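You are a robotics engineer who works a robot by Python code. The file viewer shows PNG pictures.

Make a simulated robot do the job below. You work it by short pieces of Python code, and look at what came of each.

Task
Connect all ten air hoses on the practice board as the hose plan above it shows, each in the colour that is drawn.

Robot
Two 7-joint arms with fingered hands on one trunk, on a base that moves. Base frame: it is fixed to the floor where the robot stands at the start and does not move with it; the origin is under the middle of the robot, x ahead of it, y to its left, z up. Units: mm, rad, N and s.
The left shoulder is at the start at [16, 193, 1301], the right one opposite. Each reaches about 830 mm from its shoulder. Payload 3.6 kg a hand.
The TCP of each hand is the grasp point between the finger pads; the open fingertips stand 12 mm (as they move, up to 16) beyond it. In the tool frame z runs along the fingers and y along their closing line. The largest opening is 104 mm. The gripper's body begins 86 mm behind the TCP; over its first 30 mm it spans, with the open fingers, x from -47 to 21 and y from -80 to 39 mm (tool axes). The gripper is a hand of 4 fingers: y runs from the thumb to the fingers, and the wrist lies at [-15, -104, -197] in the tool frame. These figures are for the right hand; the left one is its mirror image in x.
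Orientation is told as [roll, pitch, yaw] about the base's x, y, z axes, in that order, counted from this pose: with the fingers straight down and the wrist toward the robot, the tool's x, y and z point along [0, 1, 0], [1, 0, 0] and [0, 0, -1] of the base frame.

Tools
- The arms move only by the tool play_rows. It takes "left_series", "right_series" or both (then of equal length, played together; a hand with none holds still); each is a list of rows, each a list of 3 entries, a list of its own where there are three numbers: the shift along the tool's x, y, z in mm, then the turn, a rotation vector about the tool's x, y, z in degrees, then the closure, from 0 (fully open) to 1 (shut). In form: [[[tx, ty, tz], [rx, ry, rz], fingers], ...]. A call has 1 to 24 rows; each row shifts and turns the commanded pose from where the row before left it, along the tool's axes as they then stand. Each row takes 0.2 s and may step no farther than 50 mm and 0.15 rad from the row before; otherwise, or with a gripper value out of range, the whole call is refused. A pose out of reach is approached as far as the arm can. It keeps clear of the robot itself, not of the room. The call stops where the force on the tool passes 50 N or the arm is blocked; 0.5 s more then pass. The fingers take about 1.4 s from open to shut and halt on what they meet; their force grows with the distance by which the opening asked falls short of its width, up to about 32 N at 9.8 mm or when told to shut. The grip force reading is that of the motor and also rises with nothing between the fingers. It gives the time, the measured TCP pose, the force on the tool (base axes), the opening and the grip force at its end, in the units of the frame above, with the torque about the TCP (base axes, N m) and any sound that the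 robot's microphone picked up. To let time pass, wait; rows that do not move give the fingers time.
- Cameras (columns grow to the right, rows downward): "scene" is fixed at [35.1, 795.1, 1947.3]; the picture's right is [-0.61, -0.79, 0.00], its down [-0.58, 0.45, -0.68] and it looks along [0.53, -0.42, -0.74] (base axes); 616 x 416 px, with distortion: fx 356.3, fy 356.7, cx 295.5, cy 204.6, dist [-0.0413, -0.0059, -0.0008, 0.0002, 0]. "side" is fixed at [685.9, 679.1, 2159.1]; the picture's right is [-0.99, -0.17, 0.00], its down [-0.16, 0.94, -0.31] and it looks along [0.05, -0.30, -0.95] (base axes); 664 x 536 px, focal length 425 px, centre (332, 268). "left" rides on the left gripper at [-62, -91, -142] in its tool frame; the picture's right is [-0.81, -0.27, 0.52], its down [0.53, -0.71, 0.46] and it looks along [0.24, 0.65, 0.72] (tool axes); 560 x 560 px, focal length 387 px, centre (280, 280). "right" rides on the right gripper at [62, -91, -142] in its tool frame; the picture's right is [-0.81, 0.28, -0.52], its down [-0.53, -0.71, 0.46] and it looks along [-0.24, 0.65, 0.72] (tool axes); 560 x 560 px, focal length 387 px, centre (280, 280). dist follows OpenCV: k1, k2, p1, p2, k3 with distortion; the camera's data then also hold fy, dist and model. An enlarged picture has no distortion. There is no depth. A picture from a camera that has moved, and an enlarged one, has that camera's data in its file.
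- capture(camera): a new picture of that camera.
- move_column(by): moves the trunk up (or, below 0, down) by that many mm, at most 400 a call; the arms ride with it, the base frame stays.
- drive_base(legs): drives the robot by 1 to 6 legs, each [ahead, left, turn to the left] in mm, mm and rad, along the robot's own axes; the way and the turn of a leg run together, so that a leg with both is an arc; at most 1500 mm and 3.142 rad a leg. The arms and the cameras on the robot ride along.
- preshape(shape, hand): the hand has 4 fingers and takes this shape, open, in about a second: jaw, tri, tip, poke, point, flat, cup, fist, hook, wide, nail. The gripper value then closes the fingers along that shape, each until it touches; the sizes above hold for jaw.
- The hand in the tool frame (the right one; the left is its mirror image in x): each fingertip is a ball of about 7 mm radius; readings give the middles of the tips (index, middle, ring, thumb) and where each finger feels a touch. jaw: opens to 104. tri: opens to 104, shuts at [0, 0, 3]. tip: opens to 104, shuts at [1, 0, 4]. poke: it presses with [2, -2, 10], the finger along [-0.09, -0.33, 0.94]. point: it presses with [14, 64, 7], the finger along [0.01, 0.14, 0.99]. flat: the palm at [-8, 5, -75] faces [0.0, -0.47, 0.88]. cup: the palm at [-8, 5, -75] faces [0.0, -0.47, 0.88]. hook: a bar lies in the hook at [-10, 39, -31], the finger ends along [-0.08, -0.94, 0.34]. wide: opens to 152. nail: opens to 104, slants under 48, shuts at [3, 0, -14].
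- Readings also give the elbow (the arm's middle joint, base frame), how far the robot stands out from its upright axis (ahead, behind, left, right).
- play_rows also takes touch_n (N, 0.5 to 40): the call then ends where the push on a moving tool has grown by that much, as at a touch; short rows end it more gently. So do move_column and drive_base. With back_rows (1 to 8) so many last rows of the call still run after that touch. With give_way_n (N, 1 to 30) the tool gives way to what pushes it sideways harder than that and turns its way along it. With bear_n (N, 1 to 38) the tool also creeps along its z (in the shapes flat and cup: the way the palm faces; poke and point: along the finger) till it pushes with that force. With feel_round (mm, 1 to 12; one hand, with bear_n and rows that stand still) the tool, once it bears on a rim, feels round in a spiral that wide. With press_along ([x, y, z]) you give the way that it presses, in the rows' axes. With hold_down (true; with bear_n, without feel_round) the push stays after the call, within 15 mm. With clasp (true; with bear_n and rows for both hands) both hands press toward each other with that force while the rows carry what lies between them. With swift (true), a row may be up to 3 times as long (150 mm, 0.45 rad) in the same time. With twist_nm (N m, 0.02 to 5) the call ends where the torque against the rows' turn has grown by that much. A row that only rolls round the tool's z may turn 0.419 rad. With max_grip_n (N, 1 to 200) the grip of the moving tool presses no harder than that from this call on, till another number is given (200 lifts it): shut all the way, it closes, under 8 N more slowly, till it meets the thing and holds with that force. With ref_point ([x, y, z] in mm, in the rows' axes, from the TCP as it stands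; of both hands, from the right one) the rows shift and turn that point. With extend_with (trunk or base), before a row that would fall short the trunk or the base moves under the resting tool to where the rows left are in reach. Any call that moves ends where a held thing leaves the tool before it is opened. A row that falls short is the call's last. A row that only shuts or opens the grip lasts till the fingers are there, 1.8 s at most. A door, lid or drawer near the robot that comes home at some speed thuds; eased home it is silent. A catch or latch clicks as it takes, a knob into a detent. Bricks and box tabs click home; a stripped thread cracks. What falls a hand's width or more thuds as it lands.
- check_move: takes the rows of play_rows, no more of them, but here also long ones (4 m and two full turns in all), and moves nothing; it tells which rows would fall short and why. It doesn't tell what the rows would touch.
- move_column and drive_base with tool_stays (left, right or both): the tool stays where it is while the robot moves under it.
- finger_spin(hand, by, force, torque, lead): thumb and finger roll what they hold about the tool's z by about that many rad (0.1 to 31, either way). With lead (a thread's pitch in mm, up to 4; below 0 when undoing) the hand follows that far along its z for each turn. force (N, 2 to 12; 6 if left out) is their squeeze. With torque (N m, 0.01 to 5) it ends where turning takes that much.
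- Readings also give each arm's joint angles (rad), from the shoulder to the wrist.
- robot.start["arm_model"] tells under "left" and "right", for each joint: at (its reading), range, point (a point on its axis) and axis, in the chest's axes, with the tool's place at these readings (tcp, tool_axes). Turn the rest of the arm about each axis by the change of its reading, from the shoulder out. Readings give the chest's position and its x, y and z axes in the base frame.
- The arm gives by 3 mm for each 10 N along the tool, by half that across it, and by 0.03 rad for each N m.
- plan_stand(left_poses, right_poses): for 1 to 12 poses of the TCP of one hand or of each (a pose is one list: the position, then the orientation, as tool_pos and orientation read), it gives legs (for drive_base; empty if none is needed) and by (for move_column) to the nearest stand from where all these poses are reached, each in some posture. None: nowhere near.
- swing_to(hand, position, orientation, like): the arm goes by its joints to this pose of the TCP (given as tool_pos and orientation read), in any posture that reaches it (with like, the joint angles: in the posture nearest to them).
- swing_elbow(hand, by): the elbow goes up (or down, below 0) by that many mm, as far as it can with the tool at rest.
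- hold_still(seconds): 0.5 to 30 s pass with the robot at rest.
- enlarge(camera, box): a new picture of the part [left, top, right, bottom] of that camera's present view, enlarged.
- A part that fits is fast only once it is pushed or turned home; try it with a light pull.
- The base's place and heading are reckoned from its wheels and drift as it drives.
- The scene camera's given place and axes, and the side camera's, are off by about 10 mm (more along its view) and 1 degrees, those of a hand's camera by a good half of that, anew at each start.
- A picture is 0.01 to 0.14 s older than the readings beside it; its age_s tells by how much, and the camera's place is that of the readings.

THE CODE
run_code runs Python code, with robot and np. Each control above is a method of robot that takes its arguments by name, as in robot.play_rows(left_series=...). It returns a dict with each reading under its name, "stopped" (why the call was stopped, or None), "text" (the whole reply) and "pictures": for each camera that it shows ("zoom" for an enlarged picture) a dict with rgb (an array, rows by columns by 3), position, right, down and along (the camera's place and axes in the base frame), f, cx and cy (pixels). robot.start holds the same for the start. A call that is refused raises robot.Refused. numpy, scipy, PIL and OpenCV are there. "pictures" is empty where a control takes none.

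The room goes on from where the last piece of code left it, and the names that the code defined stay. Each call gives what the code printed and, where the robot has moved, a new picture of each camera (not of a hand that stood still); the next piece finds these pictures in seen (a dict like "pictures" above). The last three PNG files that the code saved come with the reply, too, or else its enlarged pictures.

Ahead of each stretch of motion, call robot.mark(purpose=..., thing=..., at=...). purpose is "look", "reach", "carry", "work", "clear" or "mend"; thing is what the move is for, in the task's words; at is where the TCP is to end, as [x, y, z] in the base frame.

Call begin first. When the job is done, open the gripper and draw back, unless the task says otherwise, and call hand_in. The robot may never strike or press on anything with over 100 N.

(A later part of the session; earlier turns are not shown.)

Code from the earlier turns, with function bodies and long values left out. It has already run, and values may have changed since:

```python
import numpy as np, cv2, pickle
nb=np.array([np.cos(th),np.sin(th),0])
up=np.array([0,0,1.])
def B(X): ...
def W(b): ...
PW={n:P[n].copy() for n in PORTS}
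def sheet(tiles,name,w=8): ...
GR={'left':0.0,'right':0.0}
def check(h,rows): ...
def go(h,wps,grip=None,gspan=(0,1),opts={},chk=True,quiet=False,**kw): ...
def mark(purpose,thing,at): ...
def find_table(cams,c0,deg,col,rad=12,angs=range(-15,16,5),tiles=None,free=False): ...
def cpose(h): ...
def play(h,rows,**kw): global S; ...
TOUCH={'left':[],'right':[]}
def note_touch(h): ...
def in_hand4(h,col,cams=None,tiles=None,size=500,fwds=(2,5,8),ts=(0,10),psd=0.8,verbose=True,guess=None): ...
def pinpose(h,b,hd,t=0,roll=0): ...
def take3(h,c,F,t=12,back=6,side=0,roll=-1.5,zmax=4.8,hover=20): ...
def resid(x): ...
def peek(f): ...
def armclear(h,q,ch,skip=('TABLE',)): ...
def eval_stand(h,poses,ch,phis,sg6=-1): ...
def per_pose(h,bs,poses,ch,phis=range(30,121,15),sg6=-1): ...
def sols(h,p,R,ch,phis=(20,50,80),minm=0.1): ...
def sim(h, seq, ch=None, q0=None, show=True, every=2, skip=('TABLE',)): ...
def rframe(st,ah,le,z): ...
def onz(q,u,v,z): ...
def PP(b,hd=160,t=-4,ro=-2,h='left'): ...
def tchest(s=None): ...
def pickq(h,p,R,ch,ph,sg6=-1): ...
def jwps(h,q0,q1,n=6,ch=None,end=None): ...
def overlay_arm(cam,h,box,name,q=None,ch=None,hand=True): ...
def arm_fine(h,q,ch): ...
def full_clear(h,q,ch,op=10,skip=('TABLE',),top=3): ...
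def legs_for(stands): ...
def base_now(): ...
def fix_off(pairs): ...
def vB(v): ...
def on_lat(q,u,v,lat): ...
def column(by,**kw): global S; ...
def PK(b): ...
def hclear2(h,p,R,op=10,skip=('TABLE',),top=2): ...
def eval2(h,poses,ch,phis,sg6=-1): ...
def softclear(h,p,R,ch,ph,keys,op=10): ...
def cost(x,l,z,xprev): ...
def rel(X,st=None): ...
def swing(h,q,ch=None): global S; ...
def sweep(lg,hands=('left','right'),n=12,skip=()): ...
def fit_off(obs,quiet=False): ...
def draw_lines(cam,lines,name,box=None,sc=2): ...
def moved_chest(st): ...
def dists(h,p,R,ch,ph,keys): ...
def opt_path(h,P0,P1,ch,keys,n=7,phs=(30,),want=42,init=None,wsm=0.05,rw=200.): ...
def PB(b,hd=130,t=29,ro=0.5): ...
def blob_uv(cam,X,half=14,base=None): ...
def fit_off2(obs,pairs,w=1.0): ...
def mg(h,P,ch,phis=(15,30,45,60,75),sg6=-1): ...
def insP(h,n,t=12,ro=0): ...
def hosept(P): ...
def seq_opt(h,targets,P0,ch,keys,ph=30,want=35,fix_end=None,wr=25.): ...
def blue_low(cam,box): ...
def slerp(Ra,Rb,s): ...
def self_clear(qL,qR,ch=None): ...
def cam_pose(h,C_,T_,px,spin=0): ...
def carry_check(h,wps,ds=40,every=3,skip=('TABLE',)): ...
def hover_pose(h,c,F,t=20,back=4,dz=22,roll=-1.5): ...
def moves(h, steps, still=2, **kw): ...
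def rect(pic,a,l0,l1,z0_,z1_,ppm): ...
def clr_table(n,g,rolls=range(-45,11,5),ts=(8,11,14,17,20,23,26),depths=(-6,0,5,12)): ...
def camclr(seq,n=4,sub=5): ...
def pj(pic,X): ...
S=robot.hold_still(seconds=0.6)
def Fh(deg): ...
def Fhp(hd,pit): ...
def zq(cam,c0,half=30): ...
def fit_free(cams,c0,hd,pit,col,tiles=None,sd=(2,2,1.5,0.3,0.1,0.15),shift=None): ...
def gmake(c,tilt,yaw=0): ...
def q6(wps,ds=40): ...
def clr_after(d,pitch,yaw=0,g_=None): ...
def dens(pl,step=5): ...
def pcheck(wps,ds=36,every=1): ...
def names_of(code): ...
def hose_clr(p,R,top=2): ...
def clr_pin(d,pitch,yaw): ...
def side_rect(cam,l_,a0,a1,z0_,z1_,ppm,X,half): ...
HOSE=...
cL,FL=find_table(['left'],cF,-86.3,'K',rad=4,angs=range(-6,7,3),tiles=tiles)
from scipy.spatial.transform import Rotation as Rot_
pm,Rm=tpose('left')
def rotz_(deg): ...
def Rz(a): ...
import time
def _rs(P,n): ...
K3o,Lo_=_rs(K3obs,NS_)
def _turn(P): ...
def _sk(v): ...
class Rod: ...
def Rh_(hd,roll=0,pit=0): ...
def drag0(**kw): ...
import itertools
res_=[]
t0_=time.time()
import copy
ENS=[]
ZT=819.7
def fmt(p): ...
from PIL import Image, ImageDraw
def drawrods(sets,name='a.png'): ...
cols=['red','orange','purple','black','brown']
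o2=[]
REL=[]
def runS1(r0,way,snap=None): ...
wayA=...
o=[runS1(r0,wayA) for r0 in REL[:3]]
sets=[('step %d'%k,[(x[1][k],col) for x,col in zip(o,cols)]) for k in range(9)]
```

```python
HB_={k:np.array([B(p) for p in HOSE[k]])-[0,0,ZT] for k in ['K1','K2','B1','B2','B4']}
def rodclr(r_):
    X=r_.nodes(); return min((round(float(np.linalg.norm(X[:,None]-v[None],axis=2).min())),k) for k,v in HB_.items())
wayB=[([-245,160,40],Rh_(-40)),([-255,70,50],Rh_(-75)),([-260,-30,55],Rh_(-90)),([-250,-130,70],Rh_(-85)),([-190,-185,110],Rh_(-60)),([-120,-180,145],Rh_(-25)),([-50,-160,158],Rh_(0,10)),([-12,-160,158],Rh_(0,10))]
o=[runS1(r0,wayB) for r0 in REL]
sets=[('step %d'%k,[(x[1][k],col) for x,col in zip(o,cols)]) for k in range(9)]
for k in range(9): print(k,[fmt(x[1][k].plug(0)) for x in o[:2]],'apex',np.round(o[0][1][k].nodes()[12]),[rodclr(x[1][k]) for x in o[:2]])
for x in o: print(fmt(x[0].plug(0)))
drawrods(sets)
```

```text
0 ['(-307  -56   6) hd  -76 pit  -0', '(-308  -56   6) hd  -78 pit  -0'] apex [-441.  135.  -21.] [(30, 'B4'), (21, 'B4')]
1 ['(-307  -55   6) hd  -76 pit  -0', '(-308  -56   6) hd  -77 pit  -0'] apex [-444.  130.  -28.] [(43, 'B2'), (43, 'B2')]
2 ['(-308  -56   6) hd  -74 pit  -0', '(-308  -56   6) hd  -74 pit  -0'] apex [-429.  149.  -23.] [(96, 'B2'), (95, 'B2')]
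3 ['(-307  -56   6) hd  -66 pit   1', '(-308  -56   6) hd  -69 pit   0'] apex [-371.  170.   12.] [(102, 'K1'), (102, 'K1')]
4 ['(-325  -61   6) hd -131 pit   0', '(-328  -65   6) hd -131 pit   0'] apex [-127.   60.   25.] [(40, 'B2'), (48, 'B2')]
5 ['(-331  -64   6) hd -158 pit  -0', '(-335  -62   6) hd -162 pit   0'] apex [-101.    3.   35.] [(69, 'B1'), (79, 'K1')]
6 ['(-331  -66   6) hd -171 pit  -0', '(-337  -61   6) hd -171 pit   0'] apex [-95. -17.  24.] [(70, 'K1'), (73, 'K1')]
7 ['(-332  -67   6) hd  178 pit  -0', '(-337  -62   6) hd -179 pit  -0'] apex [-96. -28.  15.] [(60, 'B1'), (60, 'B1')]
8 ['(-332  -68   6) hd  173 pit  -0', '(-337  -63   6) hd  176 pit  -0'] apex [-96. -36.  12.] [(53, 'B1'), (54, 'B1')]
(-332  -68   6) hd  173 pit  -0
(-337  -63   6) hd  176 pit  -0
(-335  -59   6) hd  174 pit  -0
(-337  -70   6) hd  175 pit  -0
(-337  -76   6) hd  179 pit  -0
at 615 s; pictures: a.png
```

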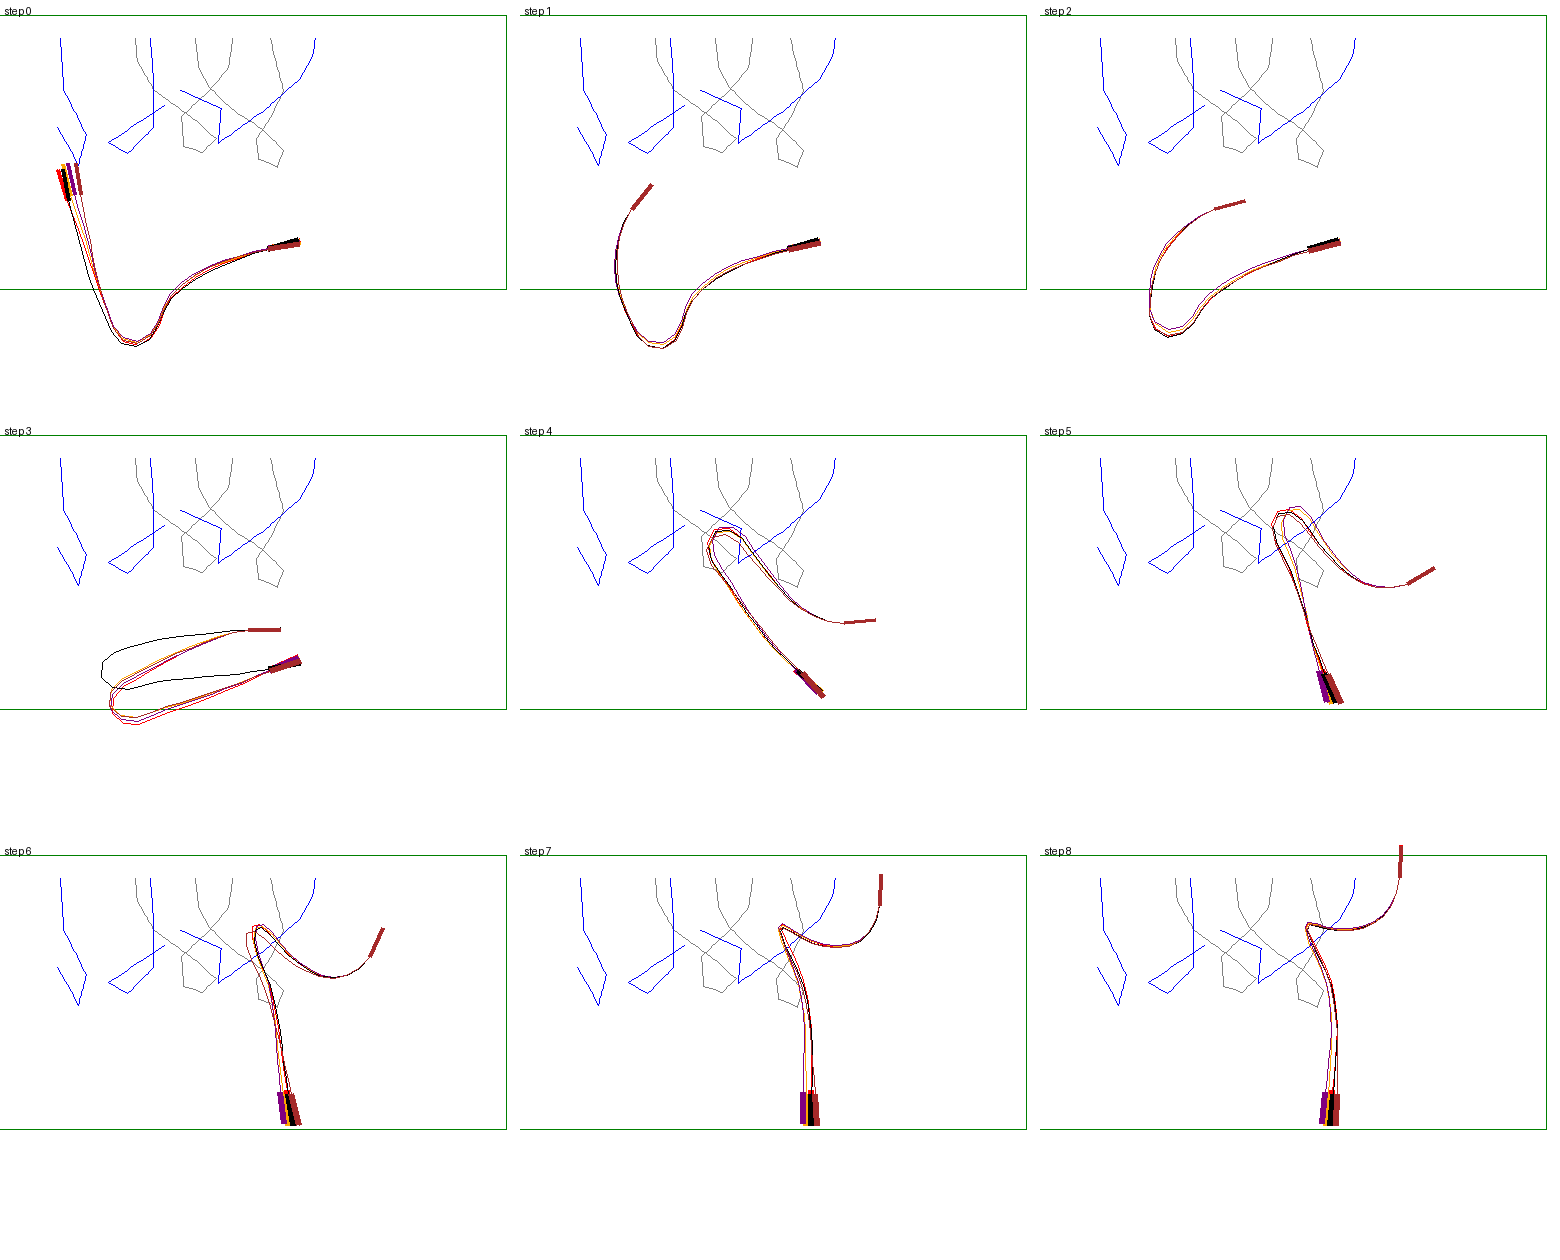

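```python
def parkat(e,a_,l_,h_):
    r0,gb_,c1_,R1_=e; r_=copy.deepcopy(r0)
    r_.carry(gb_,c1_,R1_,[(c1_*0.6+np.array([a_,l_,7])*0.4+[0,0,6],Rh_((h_*0.4-60))),([a_,l_,7],Rh_(h_))])
    for k in range(12): r_.step()
    return r_
def runS1b(r0,way):
    r_=copy.deepcopy(r0); c,hd,_=r_.plug(1); Rg=Rh_(hd); gb=r_.grab(1,c,Rg); cc_,RR_=c,Rg; tr=[]; cl=[]; amin=0
    for i,w in enumerate([(c+[-3,0,18],Rg)]+way):
        c1=np.array(w[0],float); rv=Rot_.from_matrix(w[1]@RR_.T).as_rotvec(); cs,Rs=cc_,RR_
        for j in range(1,7):
            cc_,RR_=r_.carry(gb,cc_,RR_,[(cs+(c1-cs)*j/6,Rot_.from_rotvec(rv*j/6).as_matrix()@Rs)])
            if i>1: cl.append(rodclr(r_))
            amin=min(amin,r_.plug(0)[0][0])
        tr.append(copy.deepcopy(r_))
    return r_,tr,(gb,cc_,RR_),min(cl),round(amin)
sets=[]
for (a_,l_,h_) in [(-313,-57,-100),(-290,-100,-90),(-290,-150,-90),(-270,-150,-80),(-300,-200,-80)]:
    o=[];o2=[]
    for e,col in zip(ENS[:2],cols):
        rp_=parkat(e,a_,l_,h_); c,hd,_=rp_.plug(1); lf=rp_.plug(0)[0][1]
        w=[([-245,c[1]-70,40],Rh_(-40)),([-250,max(min(c[1]-150,lf+120),-60),55],Rh_(-75)),([-240,min(lf+20,-90) if lf>-140 else -140,70],Rh_(-85)),([-190,-190,110],Rh_(-60)),([-120,-180,145],Rh_(-25)),([-50,-160,158],Rh_(0,10)),([-12,-160,158],Rh_(0,10))]
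        x=runS1b(rp_,w); print((a_,l_),'rear',fmt(rp_.plug(1)),'| final',fmt(x[0].plug(0)),x[3],x[4]); o.append((rp_,col)); o.append((x[0],col))
    sets.append((str((a_,l_)),o))
drawrods(sets)
```

```text
(-313, -57) rear (-227  237   6) hd   18 pit   0 | final (-328  -69   6) hd  174 pit  -0 (22, 'B2') -328
(-313, -57) rear (-220  231   6) hd   17 pit   0 | final (-333  -55   6) hd  175 pit  -0 (30, 'B2') -333
(-290, -100) rear (-228  240   6) hd   34 pit   0 | final (-290 -112   6) hd -170 pit  -0 (3, 'B1') -295
(-290, -100) rear (-221  232   6) hd   32 pit   0 | final (-313 -107   6) hd -169 pit  -0 (39, 'B2') -313
(-290, -150) rear (-231  241   6) hd   54 pit   0 | final (-287 -154   6) hd -158 pit  -0 (13, 'B1') -294
(-290, -150) rear (-224  235   6) hd   50 pit   0 | final (-305 -155   6) hd -155 pit  -0 (47, 'B1') -305
(-270, -150) rear (-231  242   6) hd   56 pit   0 | final (-262 -154   6) hd -153 pit  -0 (3, 'B1') -272
(-270, -150) rear (-224  235   6) hd   52 pit   0 | final (-284 -163   6) hd -150 pit  -0 (28, 'B1') -284
(-300, -200) rear (-235  231   6) hd   68 pit   0 | final (-298 -182   6) hd -153 pit  -0 (43, 'K1') -306
(-300, -200) rear (-227  226   6) hd   65 pit   0 | final (-311 -184   6) hd -150 pit  -0 (55, 'B1') -311
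at 615 s; pictures: a.png
```

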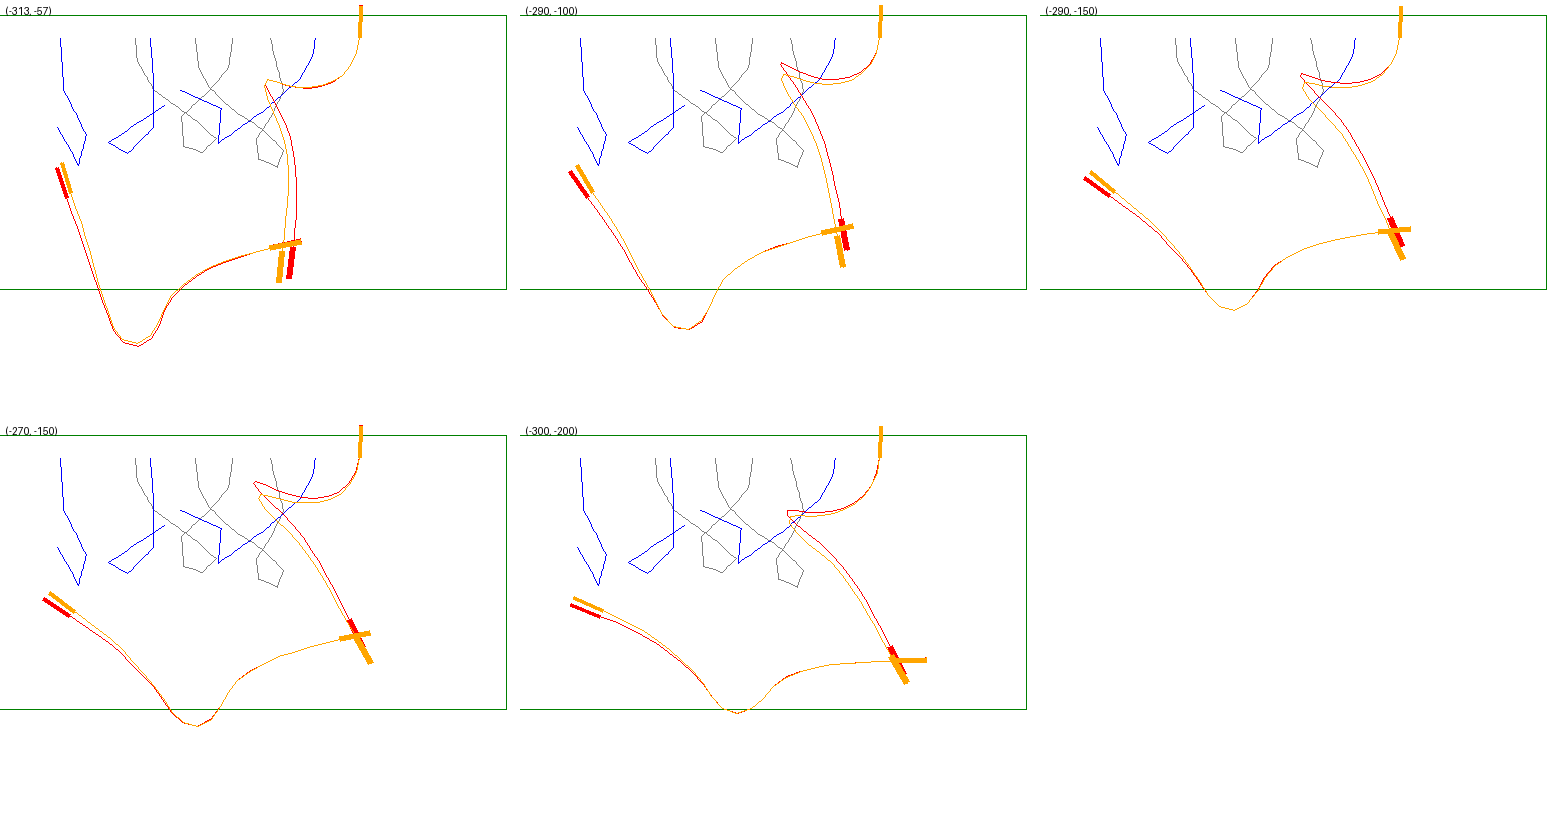

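```python
RP_=[parkat(e,-292,-52,-82) for e in ENS]
for r_ in RP_: print('rear',fmt(r_.plug(1)),'front',fmt(r_.plug(0)))
fin=[([-50,-160,158],Rh_(0,10)),([-12,-160,158],Rh_(0,10))]
V={'low':[([-245,160,40],Rh_(-40)),([-250,70,50],Rh_(-75)),([-250,-30,55],Rh_(-85)),([-240,-120,70],Rh_(-80)),([-180,-180,110],Rh_(-55)),([-120,-180,145],Rh_(-25))],
'mid':[([-250,160,45],Rh_(-40)),([-265,70,80],Rh_(-70)),([-268,-30,110],Rh_(-75)),([-245,-120,135],Rh_(-65)),([-180,-170,150],Rh_(-45)),([-120,-175,158],Rh_(-20))],
'high':[([-250,160,50],Rh_(-40)),([-270,70,110],Rh_(-65)),([-272,-30,160],Rh_(-70)),([-245,-120,175],Rh_(-60)),([-180,-170,170],Rh_(-40)),([-120,-175,160],Rh_(-20))],
'mid2':[([-250,160,45],Rh_(-35)),([-265,70,80],Rh_(-55)),([-268,-30,110],Rh_(-60)),([-245,-120,135],Rh_(-50)),([-180,-165,150],Rh_(-35)),([-120,-170,158],Rh_(-15))]}
sets=[]
for k,w in V.items():
    o=[]
    for rp_,col in zip(RP_[:3],cols):
        x=runS1b(rp_,w+fin); print(k,fmt(x[0].plug(0)),x[3],x[4],[np.round(t.nodes()[12]).astype(int).tolist() for t in x[1][3:7]]); o+=[(t,col) for t in x[1][3::2]]+[(x[0],col)]
    sets.append((k,o))
drawrods(sets)
```

```text
rear (-226  237   6) hd   19 pit   0 front (-290  -51   6) hd  -72 pit   0
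rear (-220  231   6) hd   17 pit   0 front (-290  -52   6) hd  -75 pit   0
rear (-218  225   6) hd   14 pit   0 front (-290  -52   6) hd  -75 pit   0
rear (-226  232   6) hd   20 pit   0 front (-289  -51   6) hd  -70 pit   0
rear (-219  216   6) hd   10 pit   0 front (-292  -52   6) hd  -76 pit  -0
low (-314  -73   6) hd  177 pit  -0 (15, 'B2') -314 [[-316, 186, 3], [-135, 85, 42], [-93, 13, 52], [-85, -5, 45]]
low (-327  -71   6) hd  180 pit  -0 (26, 'B2') -327 [[-356, 173, 2], [-141, 81, 8], [-94, -5, 14], [-90, -23, 17]]
low (-324  -63   6) hd  176 pit  -0 (23, 'B2') -324 [[-353, 174, 4], [-128, 72, 10], [-88, -9, 16], [-85, -26, 18]]
mid (-266  -91   7) hd  141 pit  -9 (58, 'K1') -295 [[-334, 181, 37], [-325, 100, 173], [-381, -131, 222], [-285, -285, 128]]
mid (-286  -59   6) hd  173 pit  -0 (4, 'B1') -291 [[-325, 181, 25], [-287, 113, 152], [-96, 25, 120], [-50, -35, 48]]
mid (-267  -61   6) hd  174 pit  -0 (3, 'K1') -290 [[-329, 180, 26], [-302, 108, 162], [-142, 49, 169], [-60, 4, 100]]
high (-266  -91   7) hd  141 pit  -9 (60, 'B1') -295 [[-358, 169, 76], [-373, 76, 195], [-392, -153, 213], [-286, -284, 130]]
high (-273  -92   6) hd  146 pit  -0 (60, 'B1') -301 [[-344, 173, 67], [-341, 98, 173], [-391, -206, 165], [-269, -296, 100]]
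high (-267  -92   6) hd  146 pit  -3 (60, 'B1') -296 [[-350, 171, 70], [-364, 85, 183], [-393, -191, 182], [-279, -292, 120]]
mid2 (-263  -89   7) hd  140 pit  -9 (56, 'B2') -300 [[-375, 168, 45], [-424, 27, 173], [-389, -199, 181], [-282, -288, 124]]
mid2 (-276  -70   6) hd  142 pit  -0 (56, 'B2') -296 [[-360, 173, 35], [-434, 17, 157], [-367, -244, 120], [-260, -286, 73]]
mid2 (-263  -89   6) hd  145 pit  -3 (56, 'B2') -297 [[-362, 172, 35], [-410, 45, 168], [-387, -217, 154], [-275, -294, 111]]
at 615 s; pictures: a.png
```

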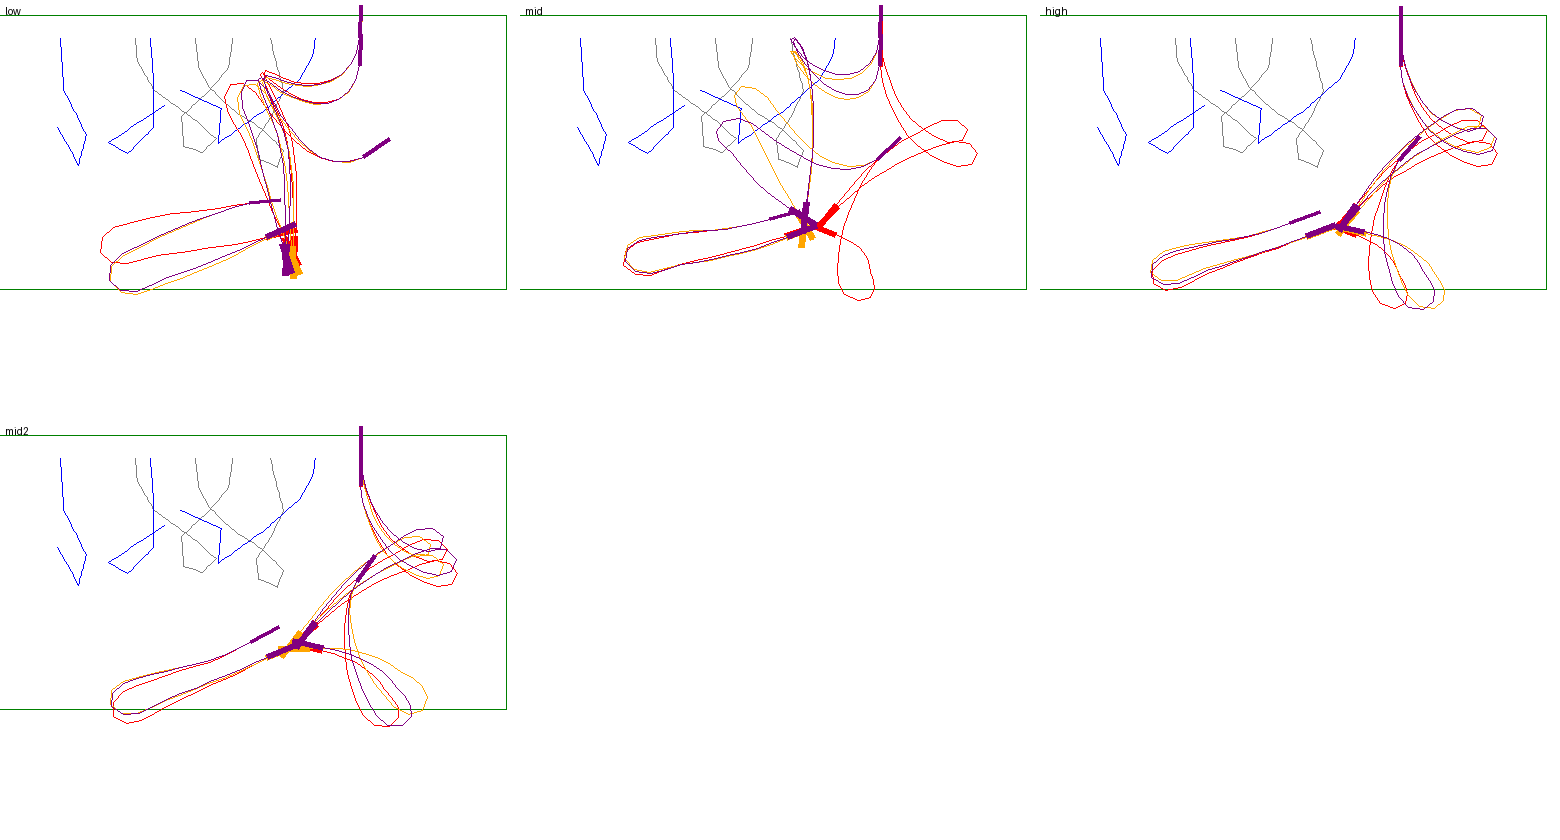

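```python
def holdload(r_,end):
    i=0 if end==0 else r_.M-2
    th=Rot_.from_matrix((r_.R[i]@r_.Q[i]).T@r_.R[i+1]).as_rotvec(); return np.round(np.degrees(th),1)
def second(x,way):
    r_=copy.deepcopy(x[0]); fx=[x[2]]; c,hd,_=r_.plug(0); Rg=Rh_(hd); gb=r_.grab(0,c,Rg); cc_,RR_=c,Rg; tr=[]; cl=[]
    for w in [(c+[0,0,18],Rg)]+way:
        c1=np.array(w[0],float); rv=Rot_.from_matrix(w[1]@RR_.T).as_rotvec(); cs,Rs=cc_,RR_
        for j in range(1,5):
            cc_,RR_=r_.carry(gb,cc_,RR_,[(cs+(c1-cs)*j/4,Rot_.from_rotvec(rv*j/4).as_matrix()@Rs)],fixed=fx); cl.append(rodclr(r_))
        tr.append(copy.deepcopy(r_))
    return r_,tr,min(cl)
w2=[([-310,-140,45],Rh_(-140)),([-285,-215,80],Rh_(-95)),([-220,-245,150],Rh_(-50)),([-130,-220,230],Rh_(-15,15)),([-50,-180,258],Rh_(0,30)),([-12,-180,258],Rh_(0,30))]
sets=[]
for k in ('low','mid2'):
    for rp_ in RP_[:2]:
        x=runS1b(rp_,V[k]+fin); y=second(x,w2); print(k,'first load',holdload(x[0],1),'second',holdload(y[0],0),y[2],[np.round(t.nodes()[12]).astype(int).tolist() for t in y[1]])
        sets.append((k,[(t,c) for t,c in zip(y[1],['red','orange','gold','green','cyan','purple','black'])]))
drawrods(sets)
```

```text
low first load [ 0.2 17.1 10.3] second [ 5.2 -4.2 11.7] (46, 'B1') [[-79, -34, 12], [-97, -29, 17], [-146, -28, 41], [-181, -50, 54], [-208, -123, 55], [-219, -191, 105], [-215, -217, 146]]
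low first load [ 1.2 17.4 10. ] second [ 4.4 -2.1 13.9] (52, 'B1') [[-91, -33, 11], [-96, -35, 9], [-139, -41, 22], [-177, -65, 34], [-206, -137, 47], [-216, -197, 100], [-208, -226, 136]]
mid2 first load [-4.4  7.2 -8.6] second [17.9  4.9  7.1] (60, 'B1') [[-150, -280, 76], [-146, -228, 36], [-131, -209, 21], [-166, -167, 20], [-217, -197, 66], [-237, -217, 141], [-232, -224, 189]]
mid2 first load [-6.1 11.  -8.5] second [17.8  4.1  8.1] (60, 'B1') [[-145, -256, 39], [-134, -215, 13], [-129, -200, 7], [-158, -178, 10], [-205, -203, 51], [-234, -210, 124], [-231, -218, 173]]
at 615 s; pictures: a.png
```

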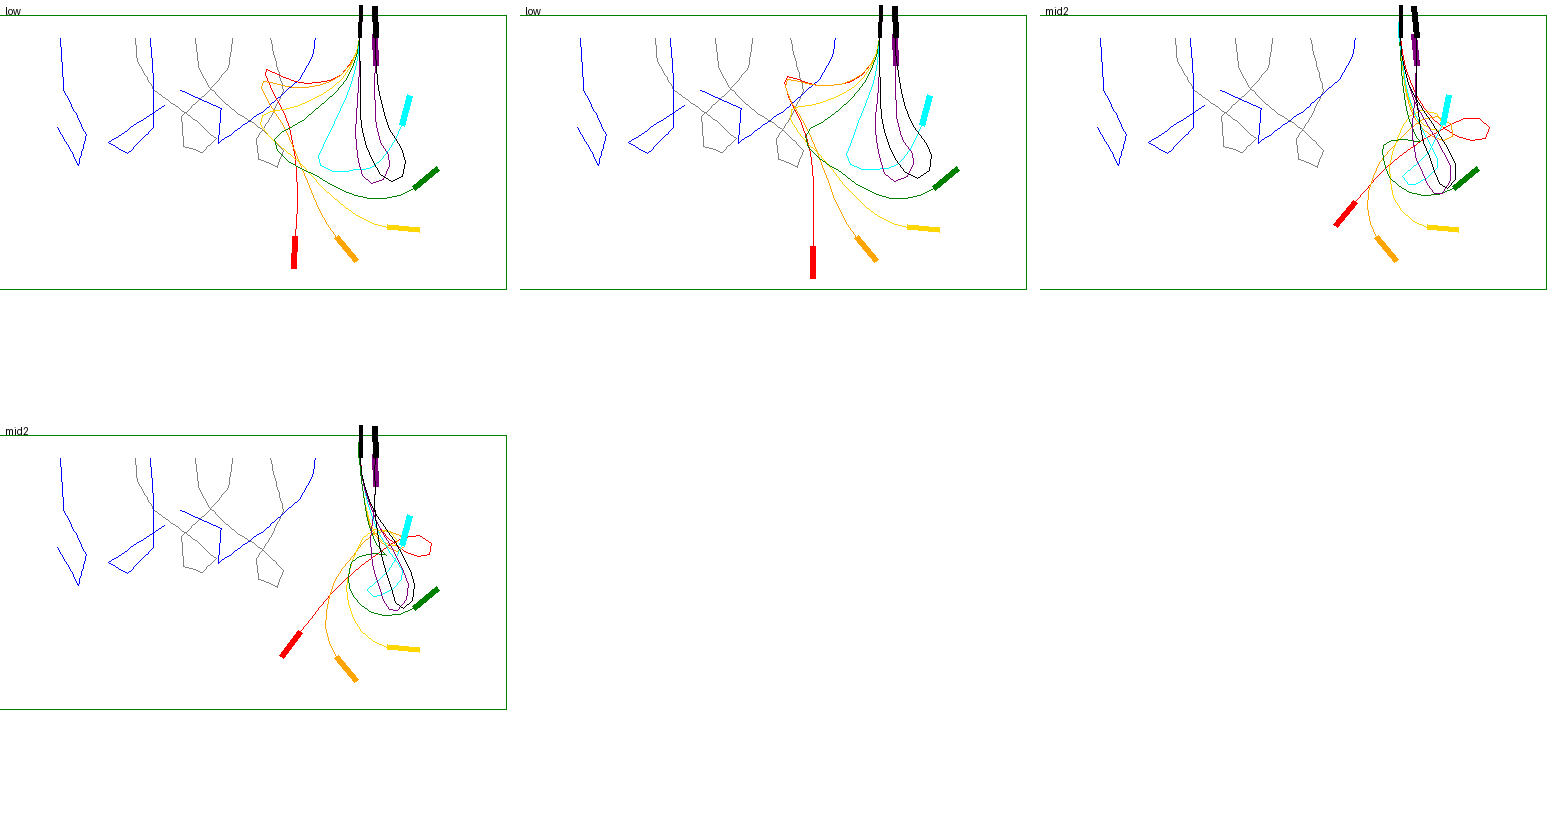

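```python
cP=W([-292,-52,825.47]); RzM=rotz_(5)
pP=cP+RzM@(pm-cL); RP=RzM@Rm
pc,Rc=cpose('left')
wps=[((pc+pP)/2+up*6,rotz_(-5)@Rm),(pP+up*2.5,RP)]
mark('carry','black hose (VACUUM VALVE A to GRIPPER), front end laid down clear of the edge',pP)
r=go('left',wps,ds=10,opts=dict(max_grip_n=20))
mark('clear','black hose (VACUUM VALVE A to GRIPPER), front plug',pP+up*25)
pc,Rc=cpose('left')
r=play('left',[[[0,0,0],[0,0,0],0.81]]) if False else None
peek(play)
print(S['left_fingertips'],S['left_grip_width'],S.get('left_touch'))
```

```text
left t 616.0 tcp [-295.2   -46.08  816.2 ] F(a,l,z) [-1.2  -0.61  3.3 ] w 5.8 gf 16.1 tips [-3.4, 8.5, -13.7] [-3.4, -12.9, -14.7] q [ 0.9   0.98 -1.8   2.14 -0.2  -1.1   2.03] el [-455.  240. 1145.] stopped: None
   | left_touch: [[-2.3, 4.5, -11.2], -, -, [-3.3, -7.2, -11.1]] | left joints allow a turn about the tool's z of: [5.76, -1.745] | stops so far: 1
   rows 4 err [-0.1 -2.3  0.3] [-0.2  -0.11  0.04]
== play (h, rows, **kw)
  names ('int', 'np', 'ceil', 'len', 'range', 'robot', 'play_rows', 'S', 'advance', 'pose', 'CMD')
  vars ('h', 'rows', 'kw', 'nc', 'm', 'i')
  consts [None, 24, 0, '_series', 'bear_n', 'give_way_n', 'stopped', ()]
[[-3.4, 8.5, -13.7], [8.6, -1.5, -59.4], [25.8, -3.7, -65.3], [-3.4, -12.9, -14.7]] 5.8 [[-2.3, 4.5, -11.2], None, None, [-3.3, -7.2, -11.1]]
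at 616 s; pictures: scene, left, side
```

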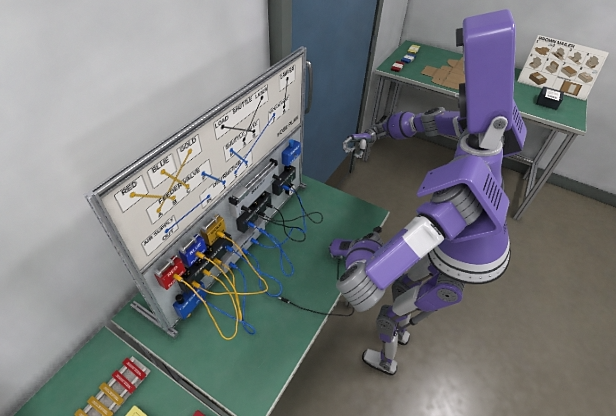

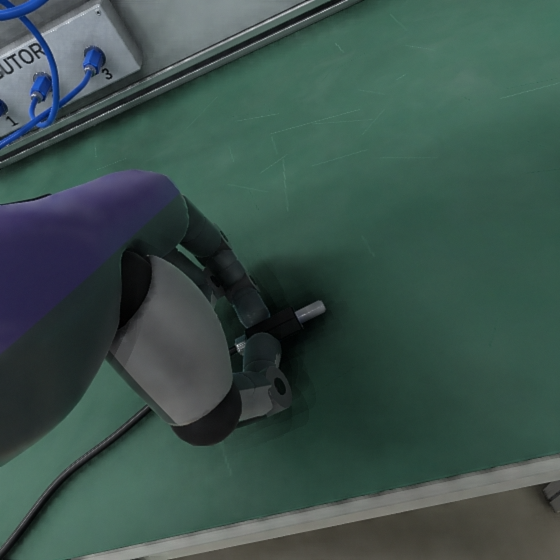

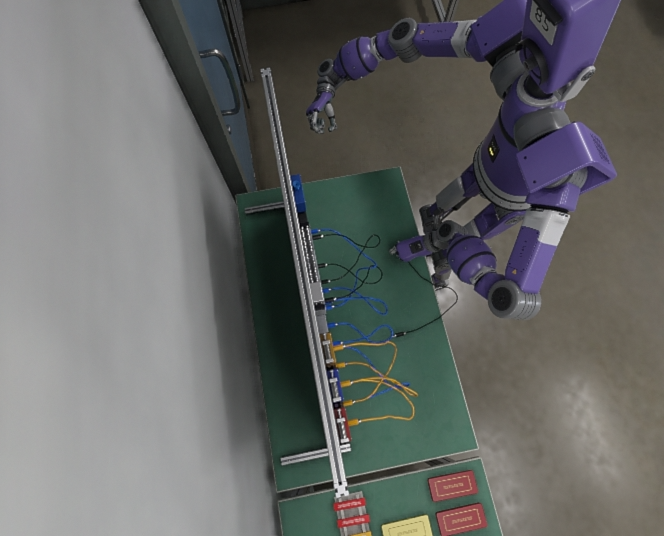

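```python
tiles=[]
cR2,FR2=find_table(['side','scene'],W([-219,230,825.47]),3,'K',rad=6,angs=range(-10,11,5),tiles=tiles)
sheet(tiles,'a.png',900)
pc,Rc=cpose('left')
ph,Rhv=hover_pose('left',cR2,FR2,t=14,back=6.5,roll=0)
print(np.round(B(ph),1))
wps=[(pc+up*24,Rc),pinpose('left',[-295,70,880],-55,13,0),pinpose('left',[-262,200,872],-12,14,0),(ph,Rhv)]
rows=pcheck(wps,ds=38)
print(check('left',rows))
```

```text
plug [-218.98  230.13  825.46] hdg 3.3 pitch -0.0 roll 6 score 0.37 inl 110/251
[-224.7  229.8  835.2]
0 [-294.  -41.  831.] [(223, 'plugD3', 'iPIP')] [(77, 'K1', 'iMCP'), (103, 'K2', 'palm')]
1 [-294.  -19.  845.] [(215, 'plugD3', 'iPIP')] [(76, 'K1', 'iMCP'), (94, 'K2', 'palm')]
2 [-294.   11.  852.] [(210, 'plugD3', 'iPIP')] [(82, 'K2', 'i'), (89, 'K1', 'palm')]
3 [-295.   41.  859.] [(211, 'plugD3', 'iPIP')] [(80, 'K2', 'i'), (99, 'B1', 'i')]
4 [-294.   69.  864.] [(214, 'plugD2', 'iPIP')] [(86, 'B2', 'iPIP'), (89, 'K2', 'iPIP')]
5 [-289.   91.  864.] [(213, 'plugD2', 'iPIP')] [(77, 'B2', 'iPIP'), (97, 'K2', 'palm')]
6 [-284.  112.  863.] [(213, 'plugD1', 'iPIP')] [(72, 'B2', 'iPIP'), (91, 'B4', 'iPIP')]
7 [-278.  134.  861.] [(211, 'plugD1', 'iPIP')] [(74, 'B2', 'iDIP'), (78, 'B4', 'iPIP')]
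8 [-273.  155.  860.] [(213, 'plugD1', 'iPIP')] [(69, 'B4', 'iPIP'), (77, 'B2', 'iDIP')]
9 [-267.  176.  859.] [(212, 'plugIN', 'iPIP')] [(62, 'B4', 'iDIP'), (80, 'B2', 'i')]
10 [-261.  196.  857.] [(210, 'plugIN', 'iPIP')] [(59, 'B4', 'i'), (78, 'B2', 'th')]
11 [-247.  211.  849.] [(191, 'plugSV_P', 'cam')] [(45, 'B4', 'i'), (65, 'B2', 'thIP')]
12 [-230.  225.  839.] [(161, 'plugSV_P', 'cam')] [(26, 'B4', 'th'), (49, 'B2', 'thIP')]
13 [-225.  230.  835.] [(150, 'plugSV_P', 'cam')] [(18, 'B4', 'th'), (45, 'B2', 'thIP')]
q6 (np.float64(-1.43), 0.0, 150.3, 14)
(True, 'every row is in reach\nleft fingertips at the last pose, as now bent (base frame): [[457.0, 431.0, 848.0], [440.0, 413.0, 889.0], [424.0, 403.0, 891.0], [465.0, 412.0, 849.0]]')
at 616 s; pictures: scene, side, a.png
```

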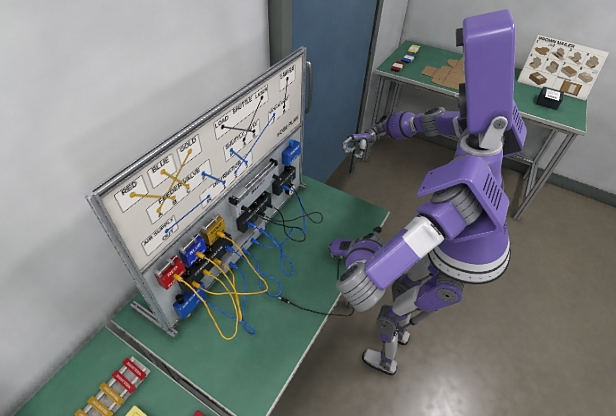

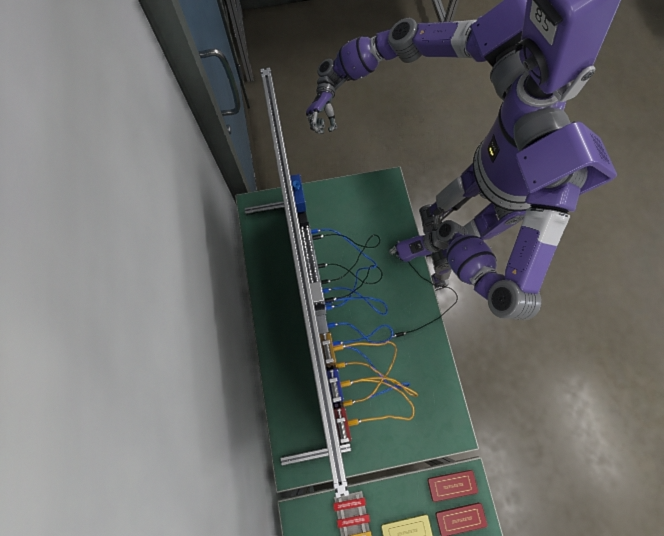

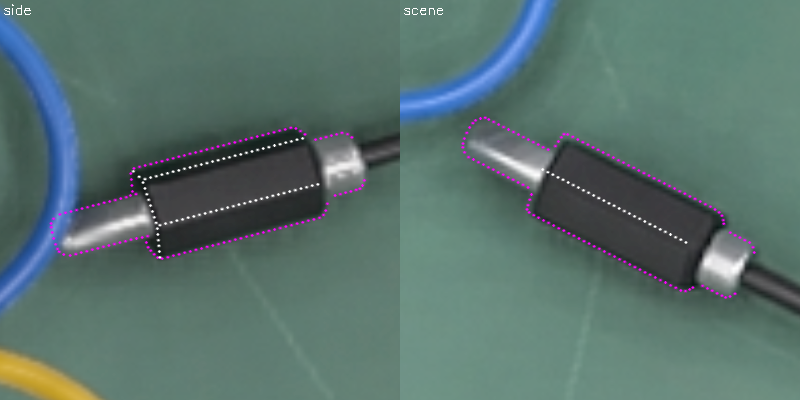

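```python
r=play('left',[[[0,0,0],[0,0,0],0.8]])
print(S['left_grip_width'],GR['left'])
mark('reach','black hose (VACUUM VALVE A to GRIPPER), plug for VACUUM VALVE A',cR2)
r=go('left',wps,grip=0.78,gspan=(0.2,1),ds=38)
tiles=[]
cL,FL=find_table(['left'],cR2,5,'K',rad=4,angs=range(-9,13,3),tiles=tiles)
print(np.round(B(cL),1))
sheet(tiles,'a.png',700)
```

```text
21.6 0.8
left t 620.8 tcp [-221.87  230.11  833.7 ] F(a,l,z) [-0.63 -0.51  0.1 ] w 21.6 gf 0.1 tips [-2.8, 17.8, -14.4] [-2.7, -19.2, -14.6] q [ 0.95  1.13 -1.49  1.76  0.46 -1.43  2.69] el [-468.  266. 1186.] stopped: None
   | left joints allow a turn about the tool's z of: [1.745, -1.396] | stops so far: 1
   rows 14 err [ 2.5  1.2 -1.5] [ 0.23 -0.25  0.02]
plug [-215.99  229.14  825.47] hdg 4.1 pitch -0.0 roll -2 score 0.10 inl 53/131
[-216.   229.1  825.5]
at 621 s; pictures: scene, left, side, a.png
```

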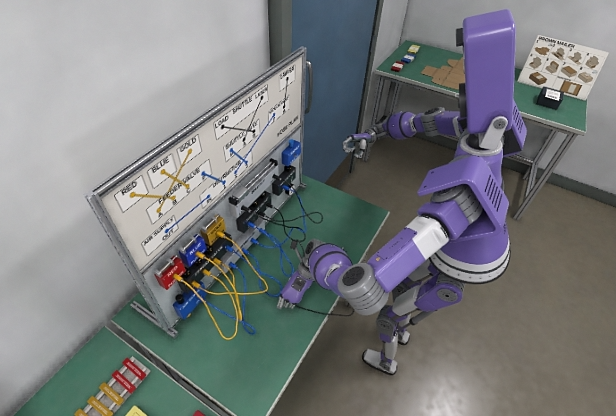

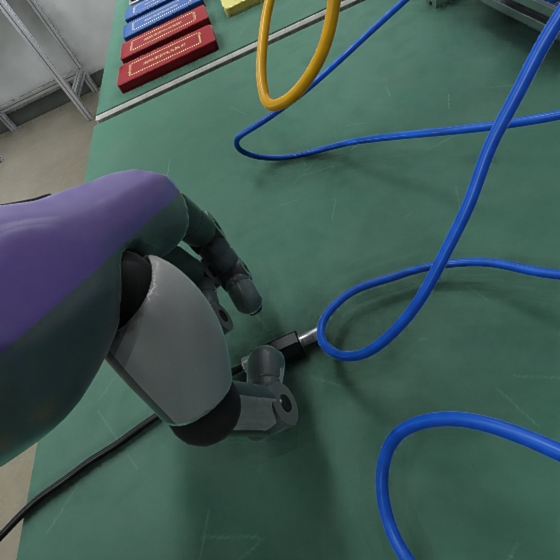

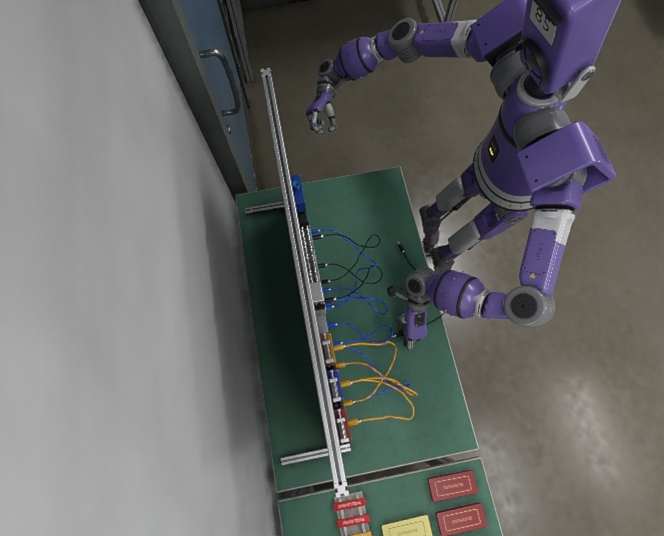

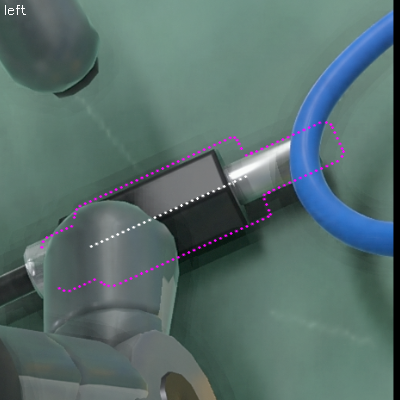

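```python
tiles=[]
cL,FL=find_table(['left'],W([-219.6,228.9,825.47]),4,'K',rad=1,angs=range(-3,4,3),tiles=tiles)
print(np.round(B(cL),1))
cP2,FP2=find_table(['side'],W([-291,-52,825.47]),-72,'K',rad=8,angs=range(-15,16,5),tiles=tiles)
sheet(tiles,'a.png',900)
```

```text
plug [-219.5   228.83  825.47] hdg 4.1 pitch -0.0 roll -2 score 0.13 inl 62/131
[-219.5  228.8  825.5]
plug [-293.69  -52.41  825.47] hdg -77.5 pitch -0.0 roll 9 score 0.52 inl 60/125
at 621 s; pictures: a.png
```

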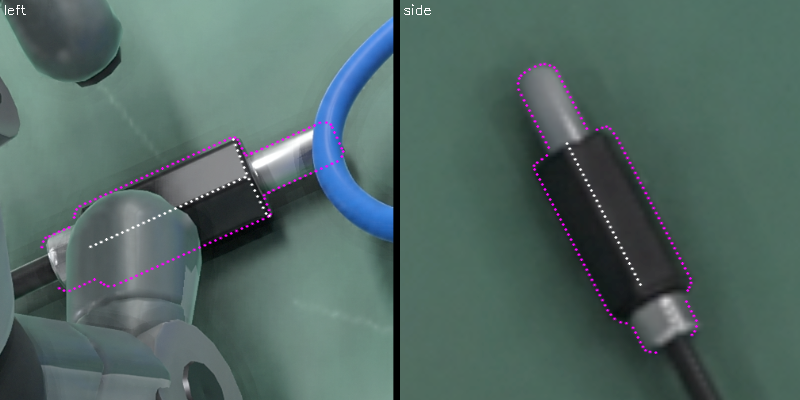

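```python
ok=take3('left',cL,FL,t=12,back=6.0,side=0,roll=0.5,hover=12)
print(ok)
```

```text
low: pinch rel [-6.4 -1.2  3.4] [0.7, -0.1, -0.9] None
pressed: pinch rel [-6.6 -0.8  2.2] [-0.39  0.04  2.62] [[0.4, 17.0, -7.2], None, None, [2.1, -21.4, -7.1]]
shut: pinch rel [-6.2 -0.9  2.5] w 10.4 gf 4.7 [-4.0, 11.2, -13.0] [-2.9, -13.9, -15.4] [[-2.4, 9.1, -10.2], None, None, [0.7, -8.1, -10.3]]
True
at 624 s; pictures: scene, left, side
```

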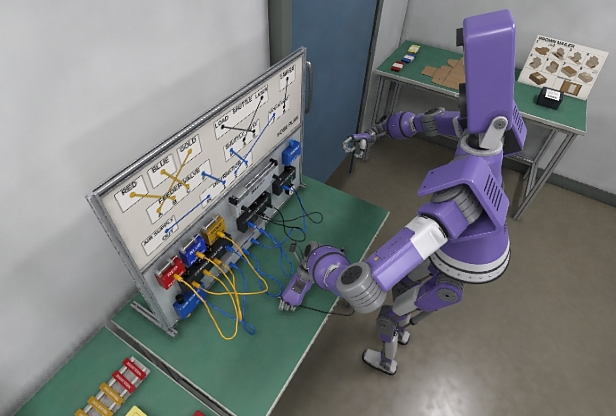

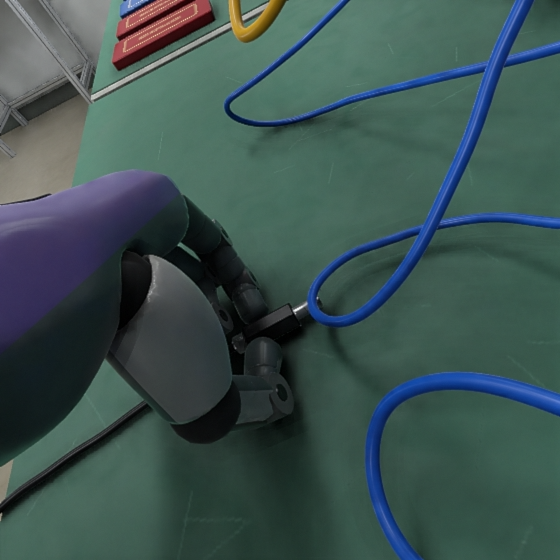

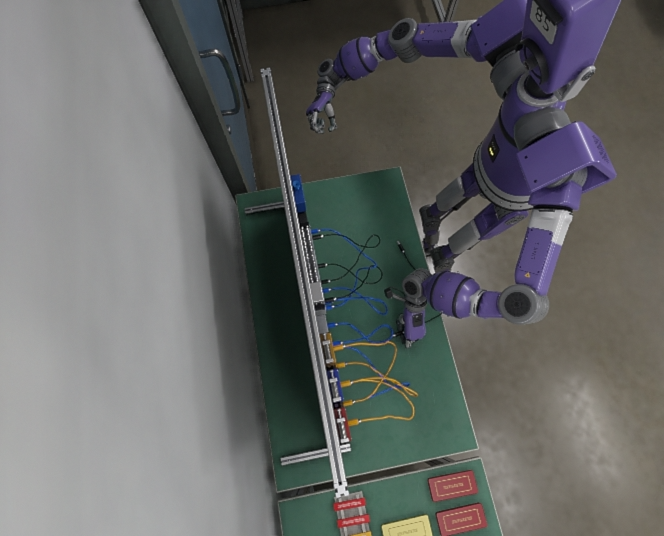

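```python
mark('carry','black hose to VACUUM VALVE A',PW['VV_A']-nb*45)
pc,Rc=cpose('left')
r=go('left',[(pc+up*6-nb*2,Rc),(pc+up*12-nb*9,Rc),(pc+up*20-nb*16,Rc)],ds=8,ease=False,chk=False,opts=dict(max_grip_n=23))
TOUCH['left']=[];note_touch('left')
tiles=[]
g=in_hand4('left','K',cams=['left'],tiles=tiles,ts=(5,10,15,20))
sheet(tiles,'a.png',700)
```

```text
left t 625.4 tcp [-240.27  228.04  831.9 ] F(a,l,z) [-0.06  0.13 -0.1 ] w 5.7 gf 9.8 tips [-4.1, 9.7, -14.2] [-2.3, -11.0, -15.2] q [ 0.92  1.15 -1.47  1.8   0.49 -1.45  2.69] el [-472.  270. 1185.] stopped: None
   | left_touch: [[-1.8, 3.6, -9.9], -, -, [-2.1, -7.1, -11.1]] | left joints allow a turn about the tool's z of: [1.745, -1.396] | stops so far: 1
   rows 4 err [ 0.8  0.9 -1.3] [-0.05  0.1  -0.  ]
in hand ['left'] seat [ -3.3   -1.75 -10.5 ] c [-10.34  -2.42  -7.2 ] tip [-34.03   0.24   0.33] tilt 17.6 yaw 6.1 | tip world [-207.    230.78  838.47] hdg 10.3 pitch -5.9 score 94 inl 90/162
    runners-up [(90, -0.5), (89, -6.1), (87, -6.4), (86, -1.6), (85, -6.2)]
at 625 s; pictures: scene, left, side, a.png
```

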